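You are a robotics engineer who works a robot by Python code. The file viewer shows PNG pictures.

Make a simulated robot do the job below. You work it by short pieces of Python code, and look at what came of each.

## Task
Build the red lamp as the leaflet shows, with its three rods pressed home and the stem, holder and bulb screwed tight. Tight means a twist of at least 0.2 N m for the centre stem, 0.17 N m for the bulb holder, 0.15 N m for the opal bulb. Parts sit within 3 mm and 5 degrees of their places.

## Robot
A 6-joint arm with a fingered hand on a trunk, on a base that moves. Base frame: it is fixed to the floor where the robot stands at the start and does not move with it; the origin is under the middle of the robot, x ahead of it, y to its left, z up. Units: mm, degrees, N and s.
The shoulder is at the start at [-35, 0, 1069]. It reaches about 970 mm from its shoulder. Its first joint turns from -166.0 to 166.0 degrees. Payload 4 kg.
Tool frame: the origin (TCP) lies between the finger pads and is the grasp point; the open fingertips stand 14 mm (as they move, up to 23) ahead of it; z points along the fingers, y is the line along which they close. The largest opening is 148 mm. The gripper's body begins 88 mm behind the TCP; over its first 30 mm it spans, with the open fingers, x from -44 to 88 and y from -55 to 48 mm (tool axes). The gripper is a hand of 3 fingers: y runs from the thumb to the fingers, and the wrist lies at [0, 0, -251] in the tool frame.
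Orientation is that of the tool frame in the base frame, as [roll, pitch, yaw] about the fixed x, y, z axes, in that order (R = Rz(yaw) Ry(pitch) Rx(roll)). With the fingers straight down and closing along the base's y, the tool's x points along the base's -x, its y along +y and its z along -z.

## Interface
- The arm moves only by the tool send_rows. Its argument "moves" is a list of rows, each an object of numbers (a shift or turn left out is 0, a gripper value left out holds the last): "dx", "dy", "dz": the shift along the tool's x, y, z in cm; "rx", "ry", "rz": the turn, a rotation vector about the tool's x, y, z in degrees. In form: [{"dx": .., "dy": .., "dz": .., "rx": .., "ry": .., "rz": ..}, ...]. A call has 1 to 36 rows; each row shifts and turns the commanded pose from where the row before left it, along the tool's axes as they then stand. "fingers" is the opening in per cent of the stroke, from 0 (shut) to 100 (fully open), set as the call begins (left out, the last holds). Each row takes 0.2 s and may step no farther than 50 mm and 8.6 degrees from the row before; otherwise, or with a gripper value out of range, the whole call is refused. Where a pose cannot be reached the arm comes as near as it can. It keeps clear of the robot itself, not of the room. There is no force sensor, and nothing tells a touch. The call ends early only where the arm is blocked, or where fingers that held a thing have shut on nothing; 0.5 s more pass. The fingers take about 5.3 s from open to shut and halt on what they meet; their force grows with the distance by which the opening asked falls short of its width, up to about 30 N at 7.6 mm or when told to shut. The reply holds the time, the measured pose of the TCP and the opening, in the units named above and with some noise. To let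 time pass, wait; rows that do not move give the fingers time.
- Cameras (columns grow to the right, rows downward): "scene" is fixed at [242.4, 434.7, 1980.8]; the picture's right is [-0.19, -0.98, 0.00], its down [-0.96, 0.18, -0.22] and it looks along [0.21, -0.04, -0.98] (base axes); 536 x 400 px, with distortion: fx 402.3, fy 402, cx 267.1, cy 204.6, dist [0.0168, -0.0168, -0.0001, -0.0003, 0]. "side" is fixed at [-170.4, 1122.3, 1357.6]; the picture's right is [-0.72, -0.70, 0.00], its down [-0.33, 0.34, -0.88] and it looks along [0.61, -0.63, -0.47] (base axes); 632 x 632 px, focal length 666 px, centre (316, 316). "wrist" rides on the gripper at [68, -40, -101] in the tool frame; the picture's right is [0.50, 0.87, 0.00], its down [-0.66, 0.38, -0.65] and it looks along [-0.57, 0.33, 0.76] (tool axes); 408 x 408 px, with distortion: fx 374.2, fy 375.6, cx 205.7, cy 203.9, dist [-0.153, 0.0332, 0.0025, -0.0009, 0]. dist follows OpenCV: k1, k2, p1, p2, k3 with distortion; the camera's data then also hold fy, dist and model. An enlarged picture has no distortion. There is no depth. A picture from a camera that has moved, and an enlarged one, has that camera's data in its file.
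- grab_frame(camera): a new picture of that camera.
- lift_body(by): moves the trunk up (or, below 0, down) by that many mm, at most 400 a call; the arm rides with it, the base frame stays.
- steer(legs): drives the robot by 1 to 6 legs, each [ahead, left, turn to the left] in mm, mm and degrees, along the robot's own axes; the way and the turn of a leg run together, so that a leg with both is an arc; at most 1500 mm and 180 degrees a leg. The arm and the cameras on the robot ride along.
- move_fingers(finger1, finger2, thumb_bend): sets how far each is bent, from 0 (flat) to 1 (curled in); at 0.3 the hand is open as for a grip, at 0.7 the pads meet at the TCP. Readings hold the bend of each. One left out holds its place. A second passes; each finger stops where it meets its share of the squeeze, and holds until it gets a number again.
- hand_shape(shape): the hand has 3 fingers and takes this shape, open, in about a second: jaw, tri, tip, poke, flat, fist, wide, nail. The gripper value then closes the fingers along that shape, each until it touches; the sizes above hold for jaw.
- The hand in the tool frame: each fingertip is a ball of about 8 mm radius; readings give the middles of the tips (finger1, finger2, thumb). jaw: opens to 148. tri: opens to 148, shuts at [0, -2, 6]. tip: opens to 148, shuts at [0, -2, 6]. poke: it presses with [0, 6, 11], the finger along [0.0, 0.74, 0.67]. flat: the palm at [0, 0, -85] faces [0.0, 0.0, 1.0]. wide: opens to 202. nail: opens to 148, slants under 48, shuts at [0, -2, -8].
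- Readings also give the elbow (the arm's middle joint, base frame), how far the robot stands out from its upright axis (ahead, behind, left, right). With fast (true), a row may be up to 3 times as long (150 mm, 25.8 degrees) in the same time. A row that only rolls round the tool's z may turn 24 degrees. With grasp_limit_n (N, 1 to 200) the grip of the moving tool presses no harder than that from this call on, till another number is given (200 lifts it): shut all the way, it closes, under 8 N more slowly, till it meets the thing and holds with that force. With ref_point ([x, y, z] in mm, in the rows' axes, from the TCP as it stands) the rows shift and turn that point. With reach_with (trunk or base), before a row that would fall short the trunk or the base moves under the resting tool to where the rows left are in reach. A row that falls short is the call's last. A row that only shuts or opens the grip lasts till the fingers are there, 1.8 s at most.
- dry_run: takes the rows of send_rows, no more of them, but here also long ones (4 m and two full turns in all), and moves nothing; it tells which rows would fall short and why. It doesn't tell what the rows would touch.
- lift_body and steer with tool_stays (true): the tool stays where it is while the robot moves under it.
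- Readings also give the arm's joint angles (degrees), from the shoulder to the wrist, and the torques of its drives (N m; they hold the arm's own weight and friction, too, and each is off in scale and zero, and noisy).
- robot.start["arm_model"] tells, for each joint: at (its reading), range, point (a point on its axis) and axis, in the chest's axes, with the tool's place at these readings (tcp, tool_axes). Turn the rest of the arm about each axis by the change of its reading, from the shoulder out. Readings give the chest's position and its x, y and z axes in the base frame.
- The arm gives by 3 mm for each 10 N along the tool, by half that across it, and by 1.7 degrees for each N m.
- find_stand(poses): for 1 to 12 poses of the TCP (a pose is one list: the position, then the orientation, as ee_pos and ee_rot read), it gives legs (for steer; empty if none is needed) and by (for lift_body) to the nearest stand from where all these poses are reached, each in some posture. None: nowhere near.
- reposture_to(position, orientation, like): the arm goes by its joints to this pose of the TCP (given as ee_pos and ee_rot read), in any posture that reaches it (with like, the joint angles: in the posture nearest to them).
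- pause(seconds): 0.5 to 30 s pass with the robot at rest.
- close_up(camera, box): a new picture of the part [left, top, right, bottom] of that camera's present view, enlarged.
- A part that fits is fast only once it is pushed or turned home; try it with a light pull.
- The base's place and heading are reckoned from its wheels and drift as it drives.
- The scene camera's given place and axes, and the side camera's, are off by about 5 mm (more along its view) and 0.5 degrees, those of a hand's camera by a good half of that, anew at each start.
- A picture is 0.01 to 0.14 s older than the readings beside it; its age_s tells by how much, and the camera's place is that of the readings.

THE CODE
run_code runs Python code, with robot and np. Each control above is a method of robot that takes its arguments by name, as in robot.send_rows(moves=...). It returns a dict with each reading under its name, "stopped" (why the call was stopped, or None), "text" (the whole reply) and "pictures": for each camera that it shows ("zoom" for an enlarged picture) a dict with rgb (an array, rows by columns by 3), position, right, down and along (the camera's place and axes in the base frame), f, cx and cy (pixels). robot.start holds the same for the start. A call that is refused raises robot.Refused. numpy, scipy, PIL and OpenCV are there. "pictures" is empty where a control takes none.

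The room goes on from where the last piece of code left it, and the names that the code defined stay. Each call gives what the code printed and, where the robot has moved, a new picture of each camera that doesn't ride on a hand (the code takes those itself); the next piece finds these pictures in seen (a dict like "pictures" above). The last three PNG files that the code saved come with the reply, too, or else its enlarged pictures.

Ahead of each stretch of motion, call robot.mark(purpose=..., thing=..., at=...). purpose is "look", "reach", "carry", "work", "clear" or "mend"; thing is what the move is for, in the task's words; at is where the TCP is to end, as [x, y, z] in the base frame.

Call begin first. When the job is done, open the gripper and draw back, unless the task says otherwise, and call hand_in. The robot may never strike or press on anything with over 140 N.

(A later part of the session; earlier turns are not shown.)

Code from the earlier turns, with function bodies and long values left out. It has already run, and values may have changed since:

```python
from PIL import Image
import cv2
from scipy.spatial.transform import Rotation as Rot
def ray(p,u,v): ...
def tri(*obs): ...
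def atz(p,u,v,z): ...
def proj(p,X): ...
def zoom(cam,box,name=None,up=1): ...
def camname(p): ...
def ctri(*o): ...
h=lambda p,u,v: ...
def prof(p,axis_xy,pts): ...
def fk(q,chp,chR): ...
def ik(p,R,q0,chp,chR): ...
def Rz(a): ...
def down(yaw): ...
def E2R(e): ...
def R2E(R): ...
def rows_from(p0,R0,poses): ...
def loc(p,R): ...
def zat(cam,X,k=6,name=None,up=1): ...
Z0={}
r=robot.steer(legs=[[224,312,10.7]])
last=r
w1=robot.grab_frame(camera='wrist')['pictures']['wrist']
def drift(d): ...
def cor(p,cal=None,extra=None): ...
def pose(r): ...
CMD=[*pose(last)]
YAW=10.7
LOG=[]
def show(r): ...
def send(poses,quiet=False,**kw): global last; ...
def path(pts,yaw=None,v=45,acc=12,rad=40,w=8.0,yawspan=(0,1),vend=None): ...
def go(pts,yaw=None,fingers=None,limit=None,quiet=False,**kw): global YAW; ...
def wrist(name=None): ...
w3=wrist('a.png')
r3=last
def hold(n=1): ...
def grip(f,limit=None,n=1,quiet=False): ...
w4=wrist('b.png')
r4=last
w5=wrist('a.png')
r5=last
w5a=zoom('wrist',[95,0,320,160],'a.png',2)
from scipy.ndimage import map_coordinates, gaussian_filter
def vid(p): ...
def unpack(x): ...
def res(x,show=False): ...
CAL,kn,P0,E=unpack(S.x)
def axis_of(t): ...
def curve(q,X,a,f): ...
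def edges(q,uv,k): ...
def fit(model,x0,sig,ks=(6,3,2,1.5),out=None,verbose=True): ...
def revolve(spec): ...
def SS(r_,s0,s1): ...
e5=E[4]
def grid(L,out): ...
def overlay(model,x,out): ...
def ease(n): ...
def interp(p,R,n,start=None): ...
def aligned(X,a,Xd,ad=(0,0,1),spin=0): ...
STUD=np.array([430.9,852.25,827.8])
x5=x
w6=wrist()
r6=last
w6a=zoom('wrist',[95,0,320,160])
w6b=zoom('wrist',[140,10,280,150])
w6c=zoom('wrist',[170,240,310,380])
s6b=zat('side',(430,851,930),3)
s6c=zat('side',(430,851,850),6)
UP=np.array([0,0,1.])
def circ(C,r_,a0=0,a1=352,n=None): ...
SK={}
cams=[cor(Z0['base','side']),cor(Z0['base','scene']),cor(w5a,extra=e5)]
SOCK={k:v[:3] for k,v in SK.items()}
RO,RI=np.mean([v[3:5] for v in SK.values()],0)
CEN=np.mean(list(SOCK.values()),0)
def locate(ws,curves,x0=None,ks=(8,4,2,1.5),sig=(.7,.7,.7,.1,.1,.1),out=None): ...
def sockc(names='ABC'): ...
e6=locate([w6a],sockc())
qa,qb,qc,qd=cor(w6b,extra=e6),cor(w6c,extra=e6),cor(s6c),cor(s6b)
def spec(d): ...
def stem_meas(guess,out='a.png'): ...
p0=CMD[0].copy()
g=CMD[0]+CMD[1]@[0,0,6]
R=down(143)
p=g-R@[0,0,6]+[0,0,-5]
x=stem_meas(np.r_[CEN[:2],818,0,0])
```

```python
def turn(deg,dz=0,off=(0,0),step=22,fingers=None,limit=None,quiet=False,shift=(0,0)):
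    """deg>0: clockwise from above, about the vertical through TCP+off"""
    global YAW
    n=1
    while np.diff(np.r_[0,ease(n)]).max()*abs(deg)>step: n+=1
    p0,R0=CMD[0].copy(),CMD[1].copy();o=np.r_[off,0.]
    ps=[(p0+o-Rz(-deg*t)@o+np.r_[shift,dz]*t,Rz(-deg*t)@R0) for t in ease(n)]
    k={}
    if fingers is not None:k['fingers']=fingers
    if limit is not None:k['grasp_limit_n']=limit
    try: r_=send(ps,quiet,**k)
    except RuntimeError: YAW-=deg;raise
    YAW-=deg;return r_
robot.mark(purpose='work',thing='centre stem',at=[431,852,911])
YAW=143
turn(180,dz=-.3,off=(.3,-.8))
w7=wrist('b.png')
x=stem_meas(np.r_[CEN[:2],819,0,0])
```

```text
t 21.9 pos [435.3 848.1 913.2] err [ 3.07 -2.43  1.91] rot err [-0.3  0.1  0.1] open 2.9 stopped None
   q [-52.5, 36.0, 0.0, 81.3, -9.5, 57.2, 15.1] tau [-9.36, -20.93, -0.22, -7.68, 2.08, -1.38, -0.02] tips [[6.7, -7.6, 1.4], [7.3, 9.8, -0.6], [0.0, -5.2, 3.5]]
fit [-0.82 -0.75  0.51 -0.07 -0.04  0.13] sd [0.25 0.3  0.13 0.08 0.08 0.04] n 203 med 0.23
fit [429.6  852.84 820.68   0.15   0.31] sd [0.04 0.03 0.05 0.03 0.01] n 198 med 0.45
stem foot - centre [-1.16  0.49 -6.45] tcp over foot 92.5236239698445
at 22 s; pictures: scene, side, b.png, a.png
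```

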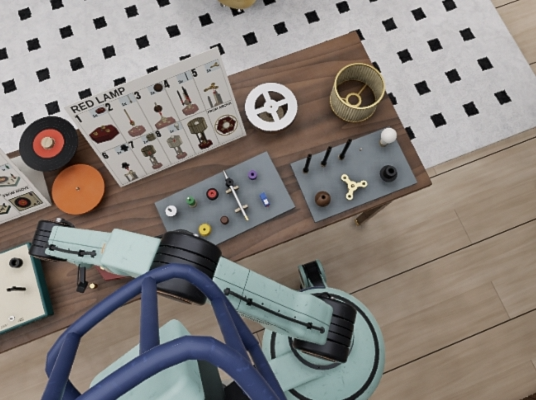

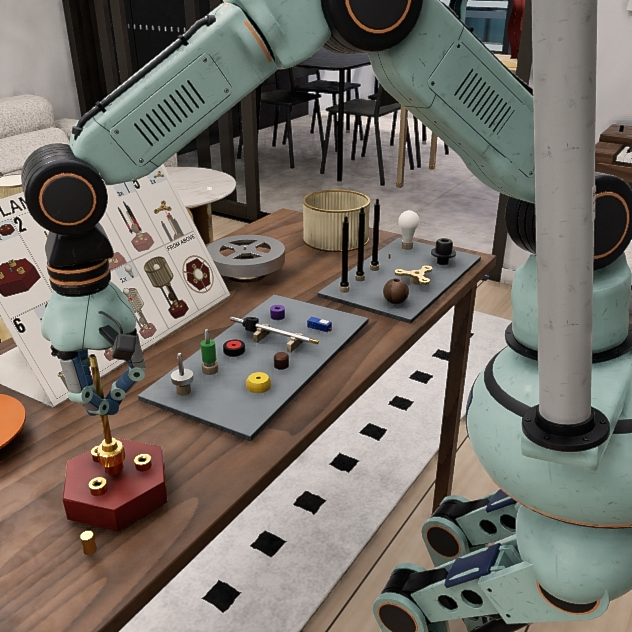

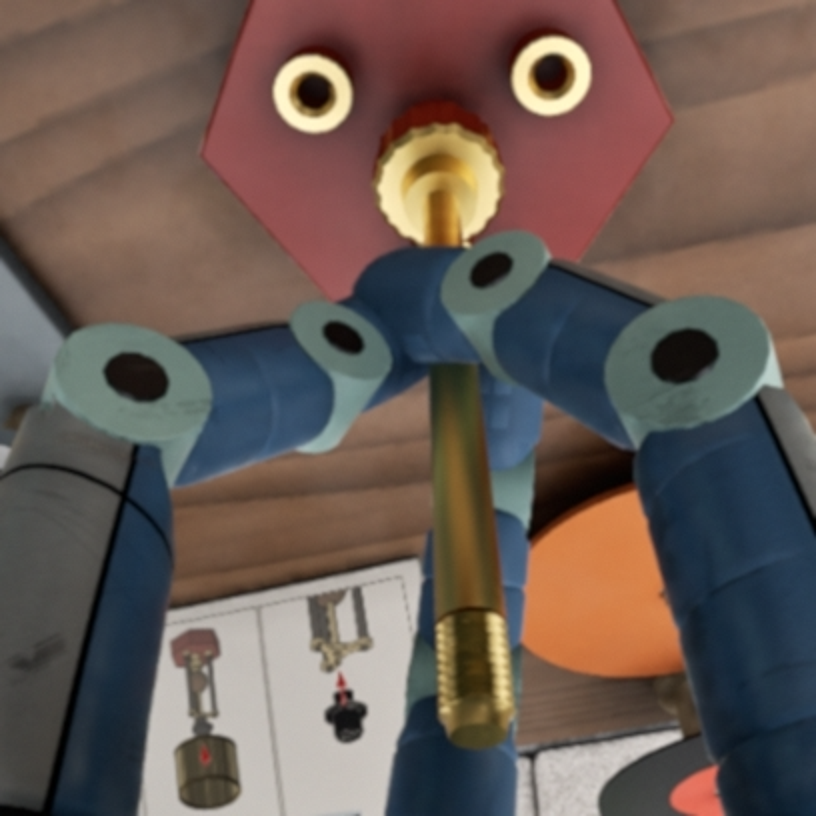

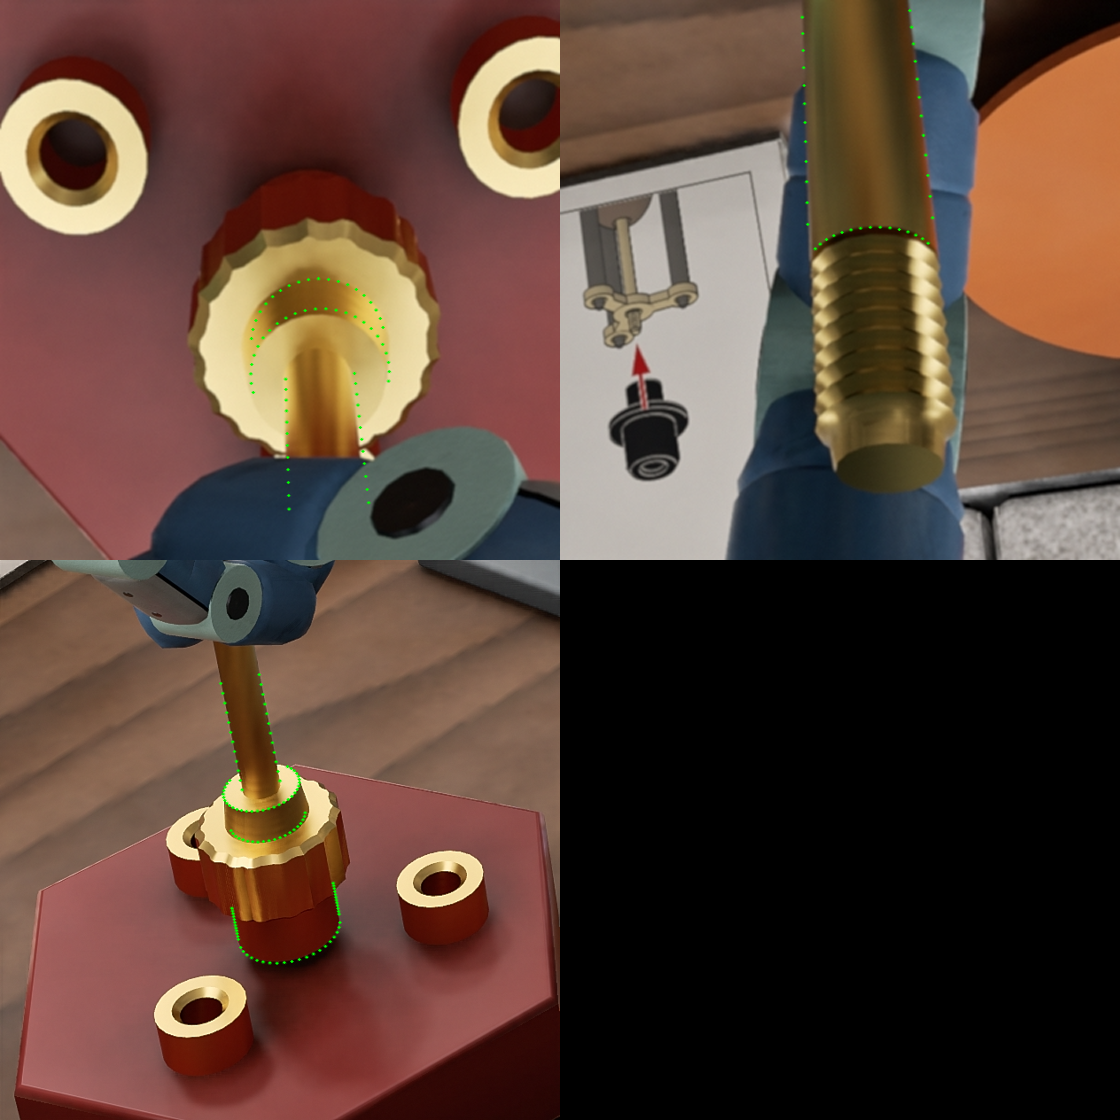

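```python
robot.mark(purpose='mend',thing='centre stem',at=[431,851,912])
grip(14)
r8=last;w8=wrist('a.png');w8a=zoom('wrist',[95,0,320,160]);w8b=zoom('wrist',[130,90,290,250]);w8c=zoom('wrist',[130,230,290,390])
s8=zat('side',(430,851,845),6);s8b=zat('side',(430,851,930),5,'b.png')
def stem_z(s,z0,xy=None):
    q=cor(s);xy=CEN[:2] if xy is None else xy
    fs=SS(4,41,70)+SS(11,1,10)+[('c',11,0,-80,80),('c',8.05,31.9,-80,80),('c',8.05,40.4,-130,130)]
    m=lambda x:[(q,curve(q,np.r_[xy+x[1]*q['right'][:2],x[0]],UP,f)) for f in fs]
    return fit(m,[z0,0],[3,.5],ks=(6,3,2))
stem_z(s8,819.5);Image.fromarray(s8['rgb']).save('c.png')
```

```text
t 23.1 pos [431.3 851.5 911.8] err [-0.93  0.97  0.51] rot err [-0.08  0.06 -0.1 ] open 20.8 stopped None
   q [-52.8, 36.2, 0.0, 81.0, -9.3, 57.3, 15.2] tau [-2.63, -21.83, -0.03, -5.69, -0.04, 0.13, -0.07] tips [[16.3, 7.5, 5.0], [-14.6, 9.6, 5.8], [0.5, -18.9, 6.2]]
fit [819.73   0.  ] sd [0.03 0.01] n 113 med 0.26
at 23 s; pictures: scene, side, a.png, b.png, c.png
```

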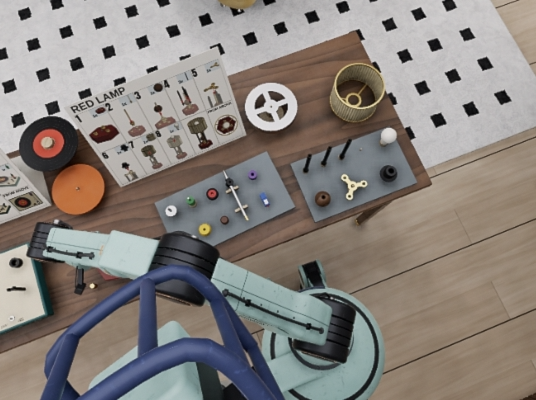

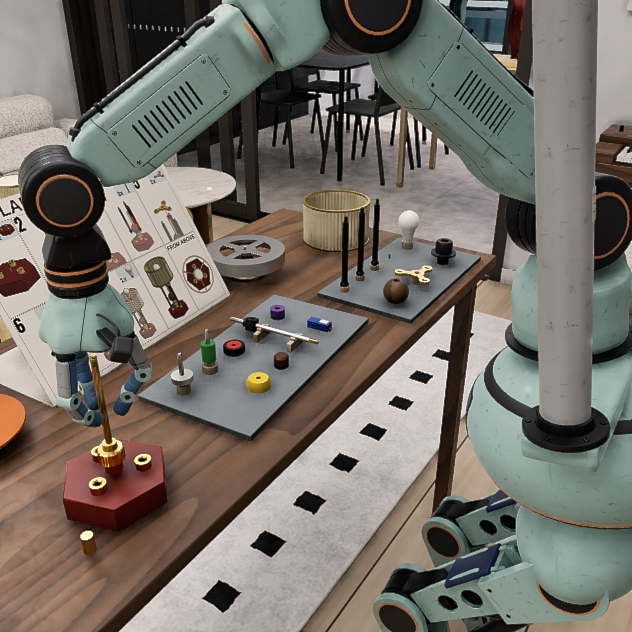

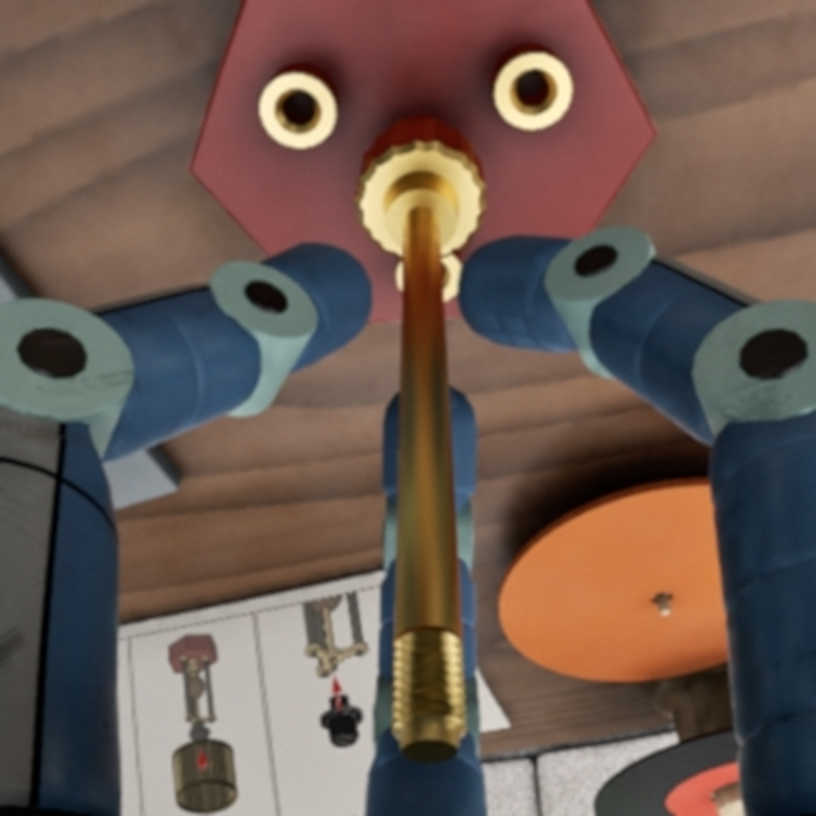

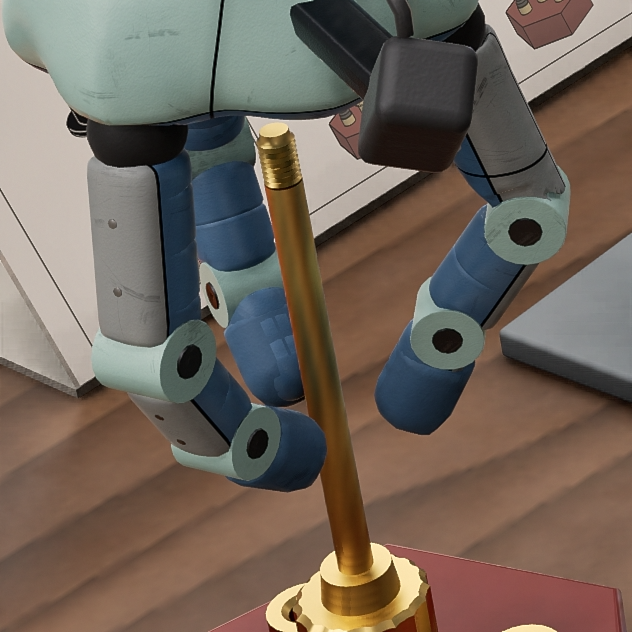

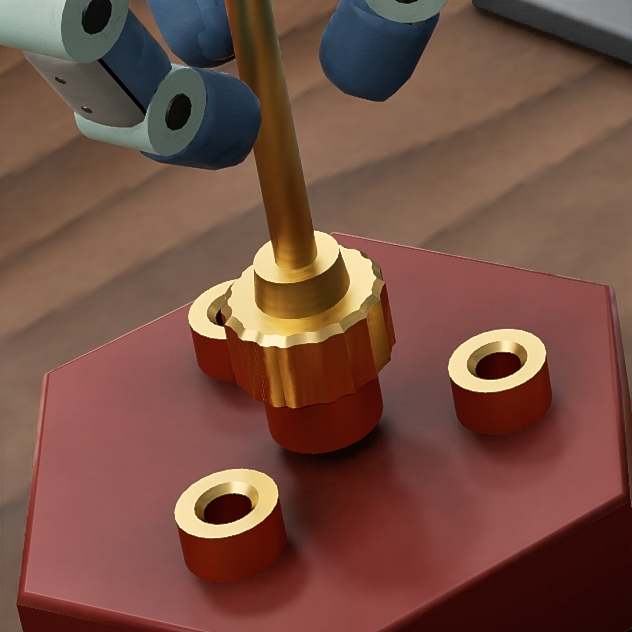

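```python
print([P0[k][2] for k in('hex1','hex3','hex4','hex5','hex6')])
def prep(w_):
    if '_g' not in w_: w_['_g']=gaussian_filter(np.sqrt(w_['rgb'].astype(float)+4),(.8,.8,0))
    return w_
def loc_stem(wa,wb,wc,zf,socks,out=None):
    F=np.r_[CEN[:2],zf]
    def m(x):
        qa,qb,qc=[cor(prep(w_),extra=x) for w_ in (wa,wb,wc)]
        return [(qa,C) for C in sockc(socks)]+[(qa,curve(qa,F,UP,f)) for f in [('c',8.05,31.9,-80,80),('c',8.05,40.4,-100,100)]]+[(qb,curve(qb,F,UP,f)) for f in SS(4,95,120)]+[(qc,curve(qc,F,UP,f)) for f in SS(4,125,143)+[('c',4,146,-60,60)]]
    e=fit(m,np.zeros(6),[1.5,1.5,1.5,.2,.2,.2],ks=(14,7,3,2))
    if out: overlay(m,e,out)
    return e
TC_R=None
def tool_of(w_,e,rd):
    """true tool pose in the lamp's frame from a located hand camera"""
    q=cor(w_,extra=e);Rc=np.stack([q['right'],q['down'],q['along']],1)
    Rt=Rc@TC_R.T;return q['position']-Rt@TC_p,Rt
L=[]
for w_,rd in [(w1,r),(w3,r3),(w4,r4),(w5,r5),(w6,r6),(w8,r8)]:
    q=cor(w_);pp,RR=pose(rd);L.append((RR.T@(q['position']-pp),RR.T@np.stack([q['right'],q['down'],q['along']],1)));print(L[-1][0])
TC_p=np.mean([l[0] for l in L],0);TC_R=Rot.from_matrix([l[1] for l in L]).mean().as_matrix()
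e8=loc_stem(w8a,w8b,w8c,819.73,'BC');T8=tool_of(w8a,e8,r8);print(T8[0],R2E(T8[1]))
robot.mark(purpose='work',thing='centre stem',at=[431,852,912])
turn(-180)
r9=last;w9=wrist('a.png');w9a=zoom('wrist',[95,0,320,160]);w9b=zoom('wrist',[130,90,290,250]);w9c=zoom('wrist',[130,230,290,390])
e9=loc_stem(w9a,w9b,w9c,819.73,'ABC','b.png');T9=tool_of(w9a,e9,r9);print(T9[0],R2E(T9[1]))
for T in (T8,T9): print('stem in tool at tips',T[1].T@(np.r_[CEN[:2],T[0][2]-6]-T[0]),'dir',T[1].T@UP*57.3)
grid([w8c['rgb'],w9c['rgb']],'c.png')
```

```text
[np.float64(814.9402138703905), np.float64(815.006082079887), np.float64(815.0169262819368), np.float64(814.9597637371336), np.float64(815.0113398438738)]
[  67.    -39.32 -103.2 ]
[  66.24  -40.65 -101.36]
[  66.05  -40.73 -101.31]
[  66.72  -39.96 -101.83]
[  65.81  -40.53 -100.71]
[  66.39  -38.85 -101.59]
fit [-1.83 -0.76 -0.34 -0.07 -0.17  0.02] sd [0.16 0.06 0.03 0.01 0.04 0.03] n 277 med 0.23
[430.56 851.75 911.68] [-179.98    0.21  143.03]
t 25.7 pos [433.9 852.  913.1] err [1.67 1.47 1.81] rot err [-0.22  0.04  0.1 ] open 20.7 stopped None
   q [-52.7, 36.3, 0.0, 80.8, -9.3, 57.6, -165.1] tau [-2.48, -21.23, -0.55, -6.19, -0.08, 0.1, -0.11] tips [[15.7, 9.5, 5.7], [-16.0, 9.6, 6.1], [-0.2, -18.3, 6.2]]
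fit [ 0.23 -0.69  0.29 -0.07  0.27 -0.5 ] sd [0.13 0.05 0.03 0.01 0.04 0.03] n 312 med 0.25
[433.63 851.97 911.73] [179.58   0.06 -37.3 ]
stem in tool at tips [0.22 0.61 6.  ] dir [ -0.21  -0.02 -57.3 ]
stem in tool at tips [-2.5   1.39  6.01] dir [ -0.06   0.42 -57.3 ]
at 26 s; pictures: scene, side, a.png, b.png, c.png
```

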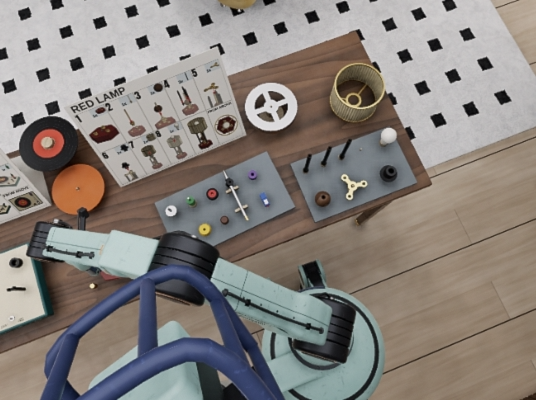

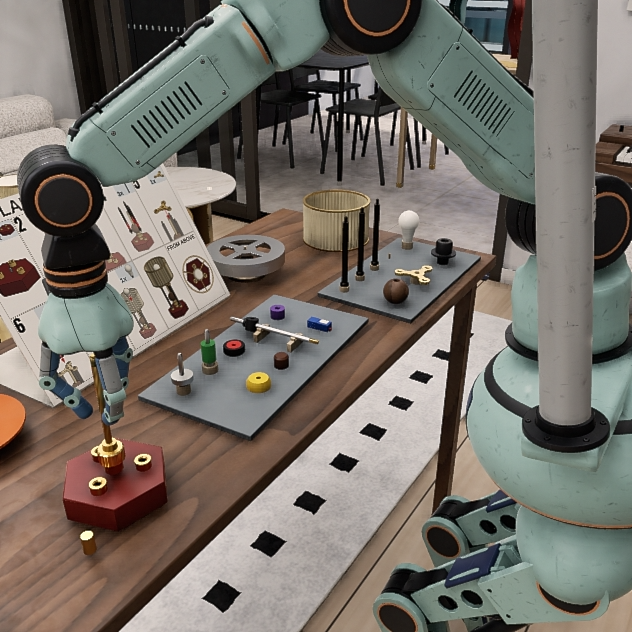

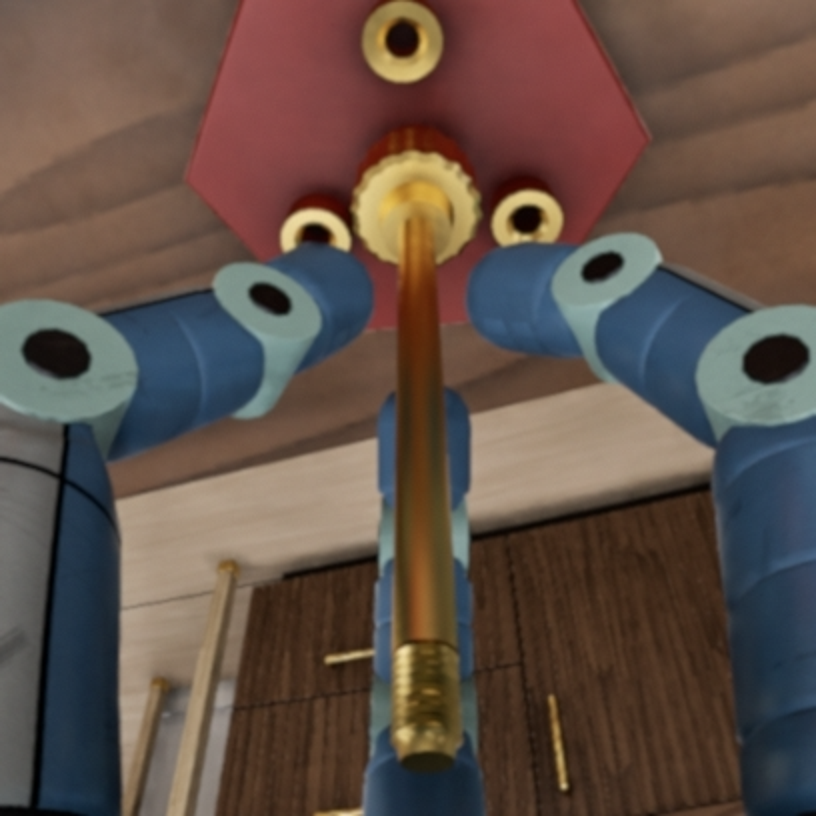

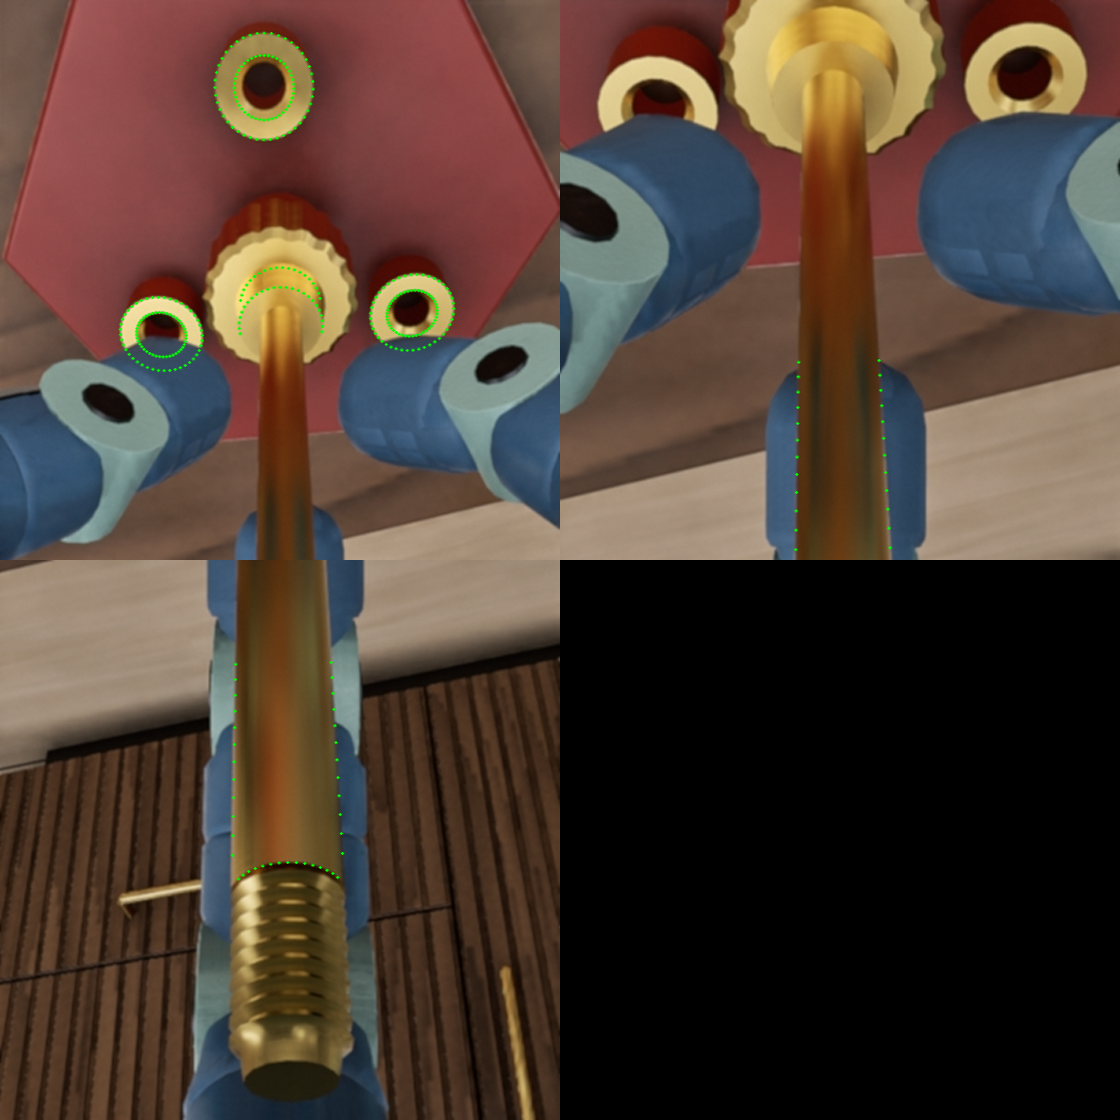

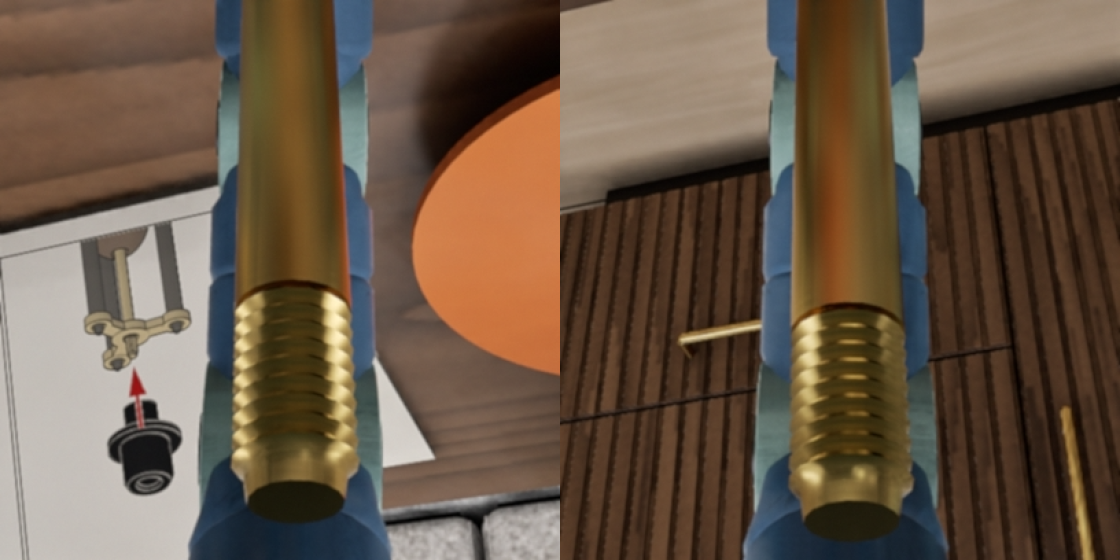

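```python
import os,glob
fs=sorted(glob.glob('**/*',recursive=True));print(len(fs),[f for f in fs if 'scene' in f or 'side' in f][-12:])
T5=tool_of(w5a,e5,r5);a=axis_of(x5[3:5]);print('held stem in tool',T5[1].T@(x5[:3]+a*89-T5[0]))
for c,R_,rd in LOG: print(c,np.array(rd['ee_pos'])-c,fk(np.array(rd['joint angles']),np.array(rd['chest position']),np.array(rd['chest axes']).T)[0]-c,rd['chest position'],rd['robot x, y, heading'])
```

```text
282 ['pics/123_scene.json', 'pics/123_scene.png', 'pics/123_side.json', 'pics/123_side.png', 'pics/131_scene.json', 'pics/131_scene.png', 'pics/131_side.json', 'pics/131_side.png', 'pics/137_scene.json', 'pics/137_scene.png', 'pics/137_side.json', 'pics/137_side.png']
held stem in tool [0.83 1.07 6.35]
[626.7  76.1 985. ] [0.1 0.9 0.5] [0.28 1.05 1.44] [125.9, 327.5, 1074.0] [189.5, 336.1, 10.9]
[627.   74.4 884. ] [0.3 2.2 1.6] [1.5  2.45 1.64] [126.0, 327.5, 1074.0] [189.5, 336.1, 10.9]
[627.   74.4 884. ] [0.2 2.2 1.6] [0.78 2.79 1.12] [126.0, 327.5, 1074.0] [189.5, 336.1, 10.9]
[426.6 850.3 942. ] [-1.4  2.3  0.2] [-1.61  2.11  0.25] [126.0, 327.5, 1074.0] [189.5, 336.1, 10.9]
[432.31 851.96 925.08] [-0.01  0.84 -0.18] [-0.3   1.85  0.12] [126.0, 327.6, 1074.0] [189.5, 336.1, 10.9]
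[431.61 852.46 916.58] [0.29 0.44 0.12] [0.33 1.5  0.05] [126.0, 327.6, 1074.0] [189.5, 336.1, 10.9]
[431.63 852.13 911.59] [-0.33  2.17  3.11] [0.56 2.14 3.01] [125.9, 327.2, 1074.0] [189.5, 336.1, 10.9]
[432.23 850.53 911.29] [ 3.07 -2.43  1.91] [ 3.52 -2.22  1.94] [126.5, 325.7, 1074.9] [189.5, 336.1, 10.9]
[432.23 850.53 911.29] [-0.93  0.97  0.51] [0.51 1.74 0.16] [126.3, 326.9, 1073.4] [189.5, 336.2, 10.9]
[432.23 850.53 911.29] [1.67 1.47 1.81] [1.62 0.85 0.04] [126.4, 326.8, 1073.4] [189.5, 336.1, 10.9]
at 26 s; pictures: none, as the robot has not moved
```

```python
def ld(f): return np.array(Image.open(f).convert('L')).astype(np.float32)
def shift(a,b,box):
    l,t,r_,b_=box;W=np.eye(2,3,dtype=np.float32);W[:,2]=[l,t]
    cc,W=cv2.findTransformECC(a[t:b_,l:r_],b,W,cv2.MOTION_TRANSLATION,(3,100,1e-6),None,1);return W[:,2]-[l,t],round(cc,3)
a,b_=ld('pics/131_scene.png'),ld('pics/137_scene.png')
print('scene wrist',shift(a,b_,(32,226,75,255)),'static',shift(a,b_,(160,170,280,240)),'px/mm',402/800)
a,b_=ld('pics/131_side.png'),ld('pics/137_side.png')
print('side wrist',shift(a,b_,(30,165,100,230)),'rings',shift(a,b_,(55,262,105,292)),'static',shift(a,b_,(200,300,330,400)),'px/mm',666/620)
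```

```text
scene wrist (array([-0.25, -0.52]), 0.994) static (array([-0.  , -0.01]), 0.998) px/mm 0.5025
side wrist (array([-1.18, -0.2 ]), 0.988) rings (array([-1.14, -0.25]), 0.97) static (array([-0., -0.]), 1.0) px/mm 1.0741935483870968
at 26 s; pictures: none, as the robot has not moved
```

```python
send(interp(np.array([430.7,851.0,911.3]),CMD[1],1),fingers=0,grasp_limit_n=12)
turn(60,dz=-.2)
s=zat('side',(430,851,845),6,'b.png');stem_z(s,819.5);wrist('a.png');
```

```text
t 26.3 pos [431.7 852.2 911.9] err [1.  1.2 0.6] rot err [-0.14 -0.02 -0.  ] open 6.5 stopped None
   q [-52.9, 36.2, 0.0, 80.9, -9.4, 57.5, -164.6] tau [-2.69, -21.43, -0.2, -5.76, -0.03, 0.14, -0.02] tips [[10.2, 6.8, 6.5], [-10.6, 6.4, 5.9], [0.5, -12.1, 6.7]]
t 27.5 pos [430.5 852.8 911.5] err [-0.2  1.8  0.4] rot err [-0.31 -0.06 -0.1 ] open 4.5 stopped None
   q [-53.0, 36.2, 0.0, 81.2, -9.5, 57.2, -104.3] tau [-2.2, -22.06, -0.12, -6.08, -0.1, 0.74, -0.09] tips [[9.2, 2.6, 5.4], [-7.1, 6.3, 4.3], [-0.6, -9.0, 6.0]]
fit [819.67   0.04] sd [0.03 0.01] n 110 med 0.26
at 28 s; pictures: scene, side, b.png, a.png
```

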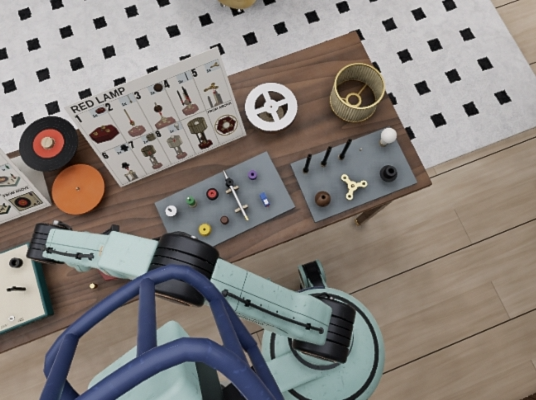

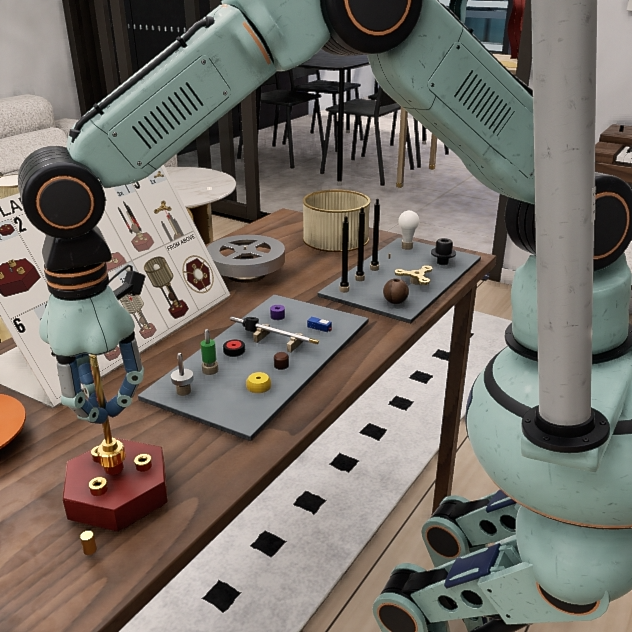

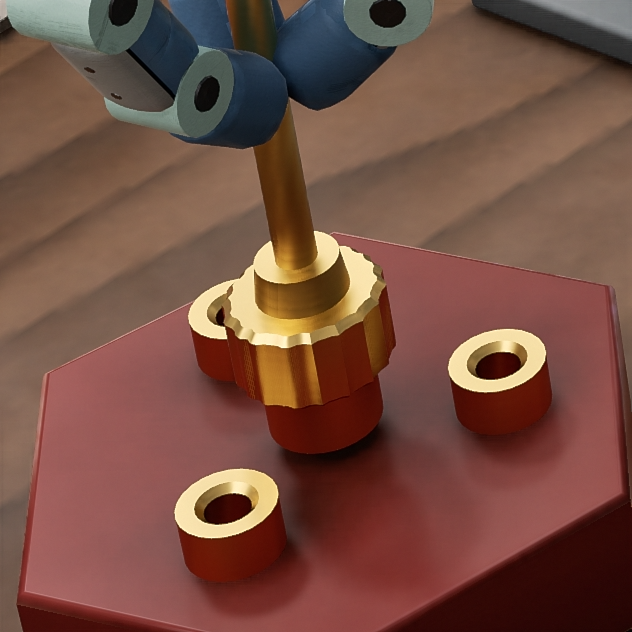

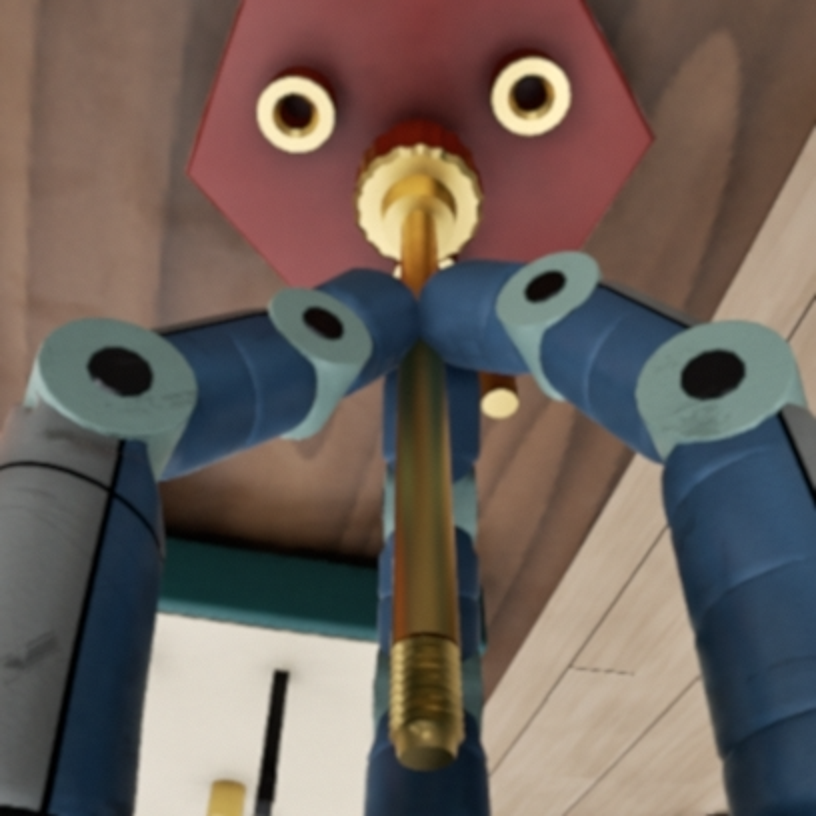

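```python
turn(270,dz=-.7)
s=zat('side',(430,851,845),6,'b.png');stem_z(s,819);wrist('a.png');
```

```text
t 31.2 pos [432.3 851.7 911.3] err [1.6 0.7 0.9] rot err [ 0.22  0.17 -0.1 ] open 3.6 stopped None
   q [-52.8, 36.2, 0.0, 81.3, -9.2, 56.9, 165.2] tau [-4.35, -21.6, -0.25, -5.74, 0.52, 0.11, -0.09] tips [[7.2, 5.1, 5.8], [-9.2, 3.2, 6.2], [-0.6, -8.8, 5.9]]
fit [818.85   0.01] sd [0.03 0.01] n 113 med 0.27
at 31 s; pictures: scene, side, b.png, a.png
```

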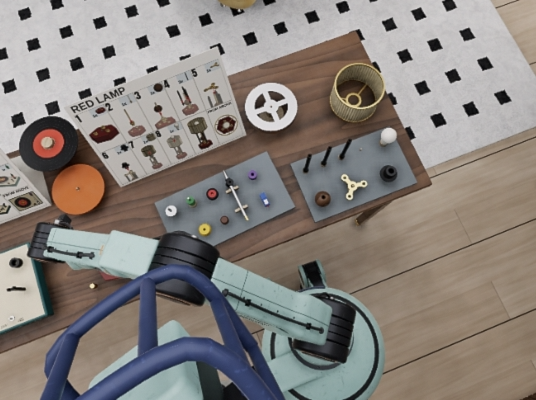

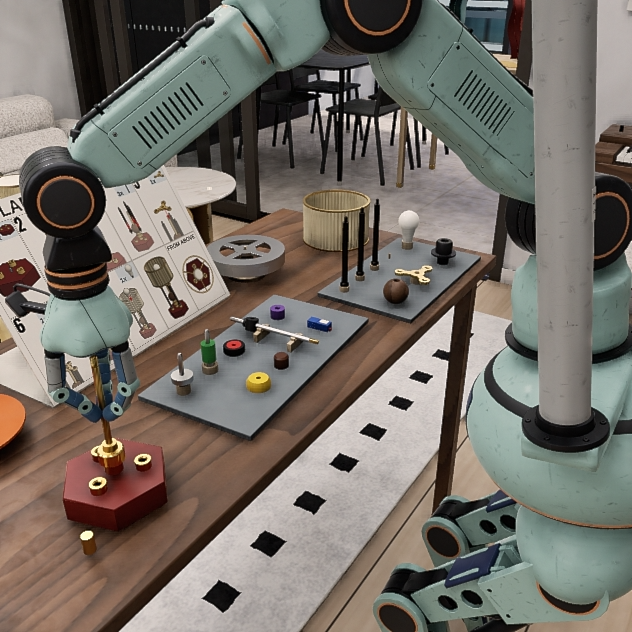

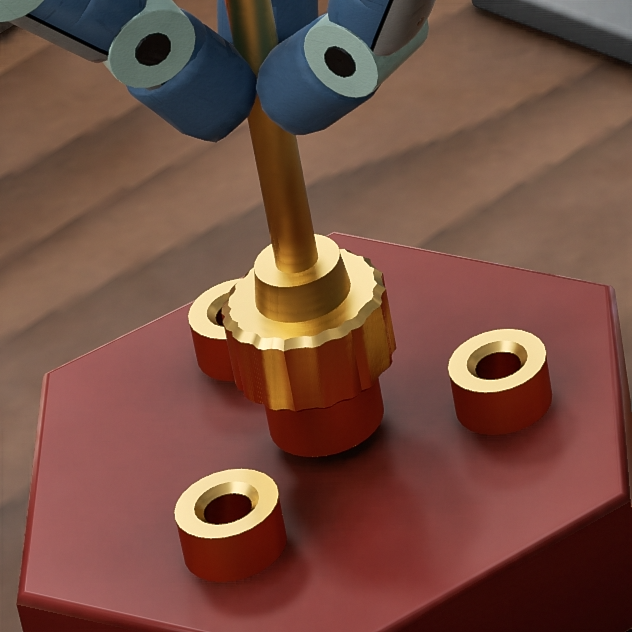

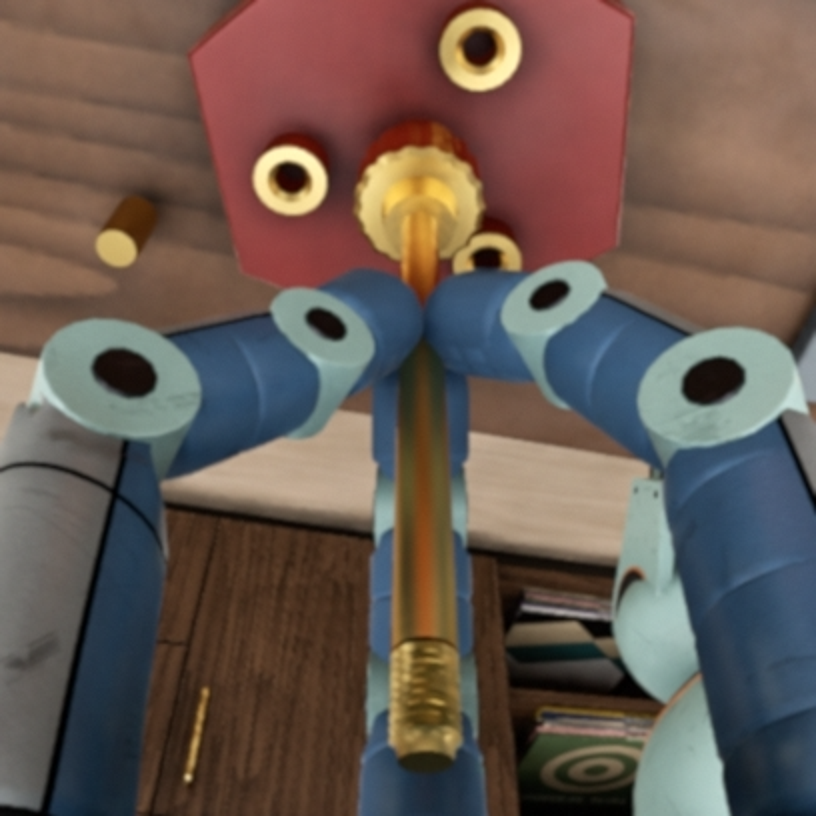

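```python
def roll_poses(deg,dz=0,step=23.5,acc=8,shift=(0,0),start=None):
    n=1
    while True:
        st=np.minimum(step,acc*np.minimum(np.arange(1,n+1),np.arange(n,0,-1)))
        if st.sum()>=abs(deg): break
        n+=1
    p0,R0=start or (CMD[0].copy(),CMD[1].copy())
    return [(p0+np.r_[shift,dz]*t,Rz(-deg*t)@R0) for t in np.cumsum(st)/st.sum()]
def roll(deg,dz=0,fingers=None,limit=None,quiet=False,**kw):
    global YAW
    k={}
    if fingers is not None:k['fingers']=fingers
    if limit is not None:k['grasp_limit_n']=limit
    ps=(hold() if fingers is not None else [])+roll_poses(deg,dz,**kw);YAW-=deg
    return send(ps,quiet,**k)
zf=818.85
for i in range(3):
    roll(-332,fingers=12,quiet=True)
    roll(332,dz=-.9,fingers=0,limit=12)
    s=zat('side',(430,851,845),6,'b.png');z=stem_z(s,zf-.9)[0];d=zf-z;zf=z
    tips=np.array(last['fingertips'])
    if d<.7 or tips[0,1]<0: break
wrist('a.png');
```

```text
t 40.7 pos [431.5 851.3 908.4] err [ 0.8  0.3 -1.1] rot err [-0.09  0.11  0.1 ] open 4.4 stopped None
   q [-52.8, 36.3, 0.0, 81.2, -9.2, 57.0, 165.2] tau [-2.3, -21.16, -0.17, -5.52, -0.09, 0.12, -0.06] tips [[8.1, 5.1, 6.1], [-7.8, 4.8, 5.8], [-0.4, -10.6, 6.0]]
fit [817.98   0.03] sd [0.03 0.01] n 113 med 0.29
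t 50.2 pos [432.3 852.1 907.4] err [ 1.6  1.1 -1.2] rot err [ 0.1  -0.01  0.2 ] open 4.4 stopped None
   q [-52.8, 36.3, 0.0, 81.5, -9.4, 56.5, 165.2] tau [-3.09, -20.98, -0.02, -5.56, 0.19, 0.33, -0.06] tips [[7.3, 5.3, 5.6], [-9.6, 4.2, 5.2], [0.8, -9.6, 6.3]]
fit [817.11   0.02] sd [0.03 0.01] n 108 med 0.25
t 59.9 pos [430.5 852.3 907.2] err [-0.2  1.3 -0.5] rot err [ 0.1  -0.01 -0.  ] open 3.4 stopped None
   q [-52.9, 36.4, 0.0, 81.5, -9.3, 56.4, 165.4] tau [-4.47, -20.46, -0.22, -5.6, 0.44, 0.3, -0.04] tips [[7.4, 3.8, 6.1], [-7.5, 4.8, 4.2], [-0.4, -9.7, 6.4]]
fit [816.21   0.04] sd [0.03 0.01] n 111 med 0.27
at 60 s; pictures: scene, side, b.png, a.png
```

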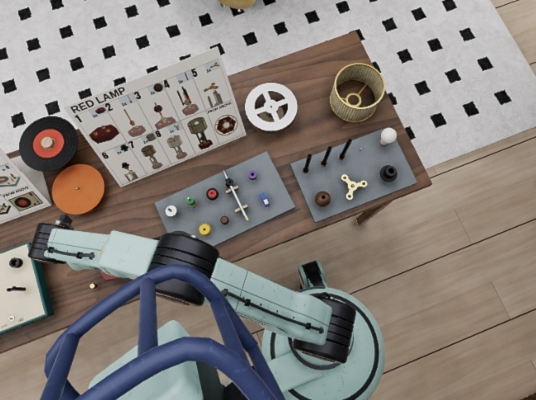

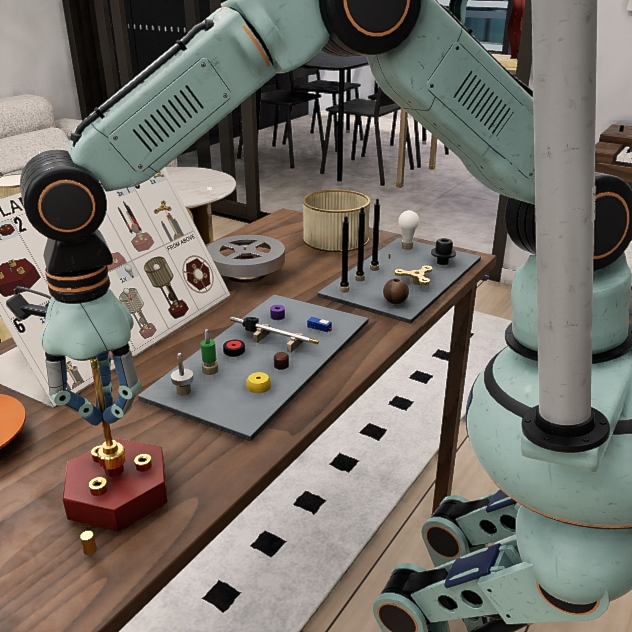

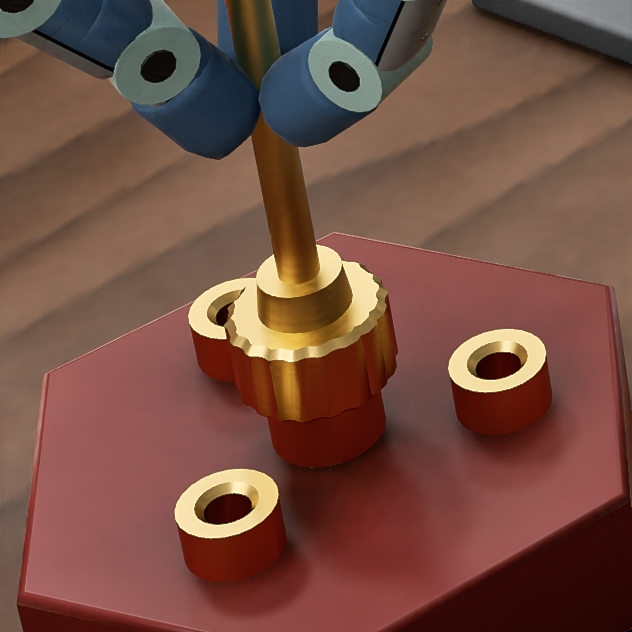

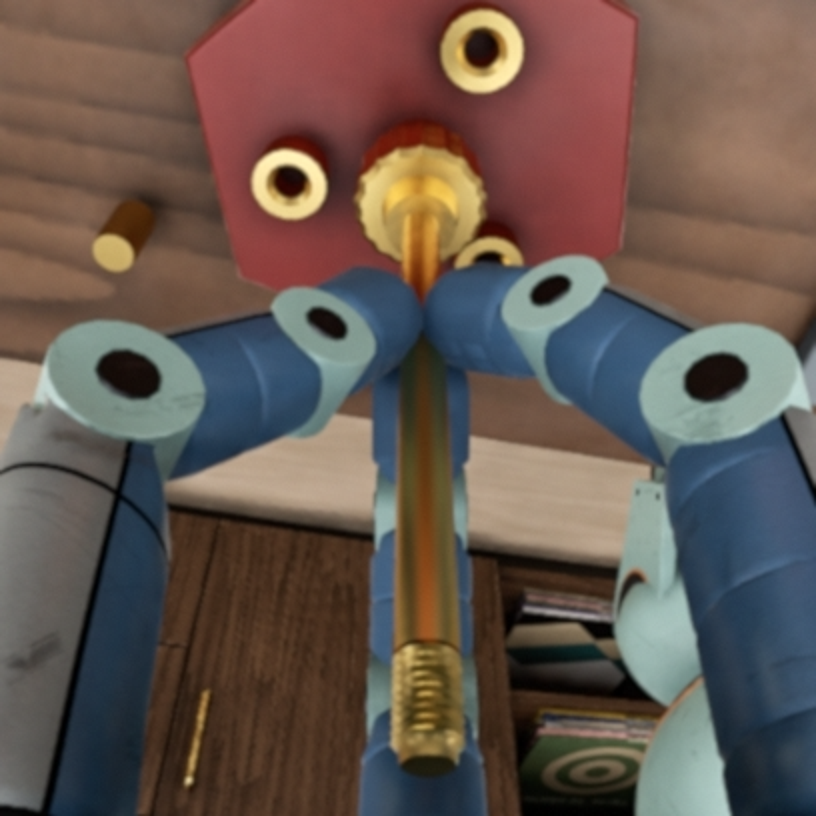

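```python
roll(-332,fingers=12,quiet=True)
roll(332,dz=-.9,fingers=0,limit=12)
s=zat('side',(430,851,845),6,'b.png');zf=stem_z(s,zf-.9)[0];print(YAW)
def knurl_phase(s,zf,plot=None):
    q=cor(s);im=gaussian_filter(s['rgb'].astype(float).mean(2),.7)
    th=np.arange(0,360,1.);rs=np.arange(11,17,.05)
    P=np.array([[np.r_[CEN[:2]+r_*np.array([np.cos(np.radians(t)),np.sin(np.radians(t))]),zf+31.9] for t in th] for r_ in rs]).reshape(-1,3)
    uv=proj(q,P);U=map_coordinates(im,[uv[:,1]-.5,uv[:,0]-.5],order=1).reshape(len(rs),-1)
    if plot: Image.fromarray(U.astype(np.uint8)).resize((1080,360)).save(plot)
    return U
U=knurl_phase(s,zf,'a.png')
q=cor(s);print([(z,proj(q,curve(q,np.r_[CEN[:2],zf],UP,('c',15.3,z,-1,1)))[2]) for z in (13,14,15,16,30,31)])
```

```text
t 69.4 pos [434.5 852.6 903.9] err [ 3.8  1.6 -2.9] rot err [ 0.25 -0.43 -0.3 ] open 2.0 stopped None
   q [-52.7, 36.4, 0.0, 81.8, -9.9, 55.8, 166.0] tau [-8.07, -21.57, -0.56, -4.21, 1.63, 0.93, -0.05] tips [[6.7, -0.7, 4.8], [4.4, 7.2, 2.5], [-0.6, -8.3, 6.8]]
fit [815.96   0.09] sd [0.03 0.01] n 114 med 0.26
-187
[(13, array([328.97, 429.69])), (14, array([328.22, 425.74])), (15, array([327.47, 421.78])), (16, array([326.73, 417.82])), (30, array([316.14, 361.87])), (31, array([315.38, 357.84]))]
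at 69 s; pictures: scene, side, b.png, a.png
```

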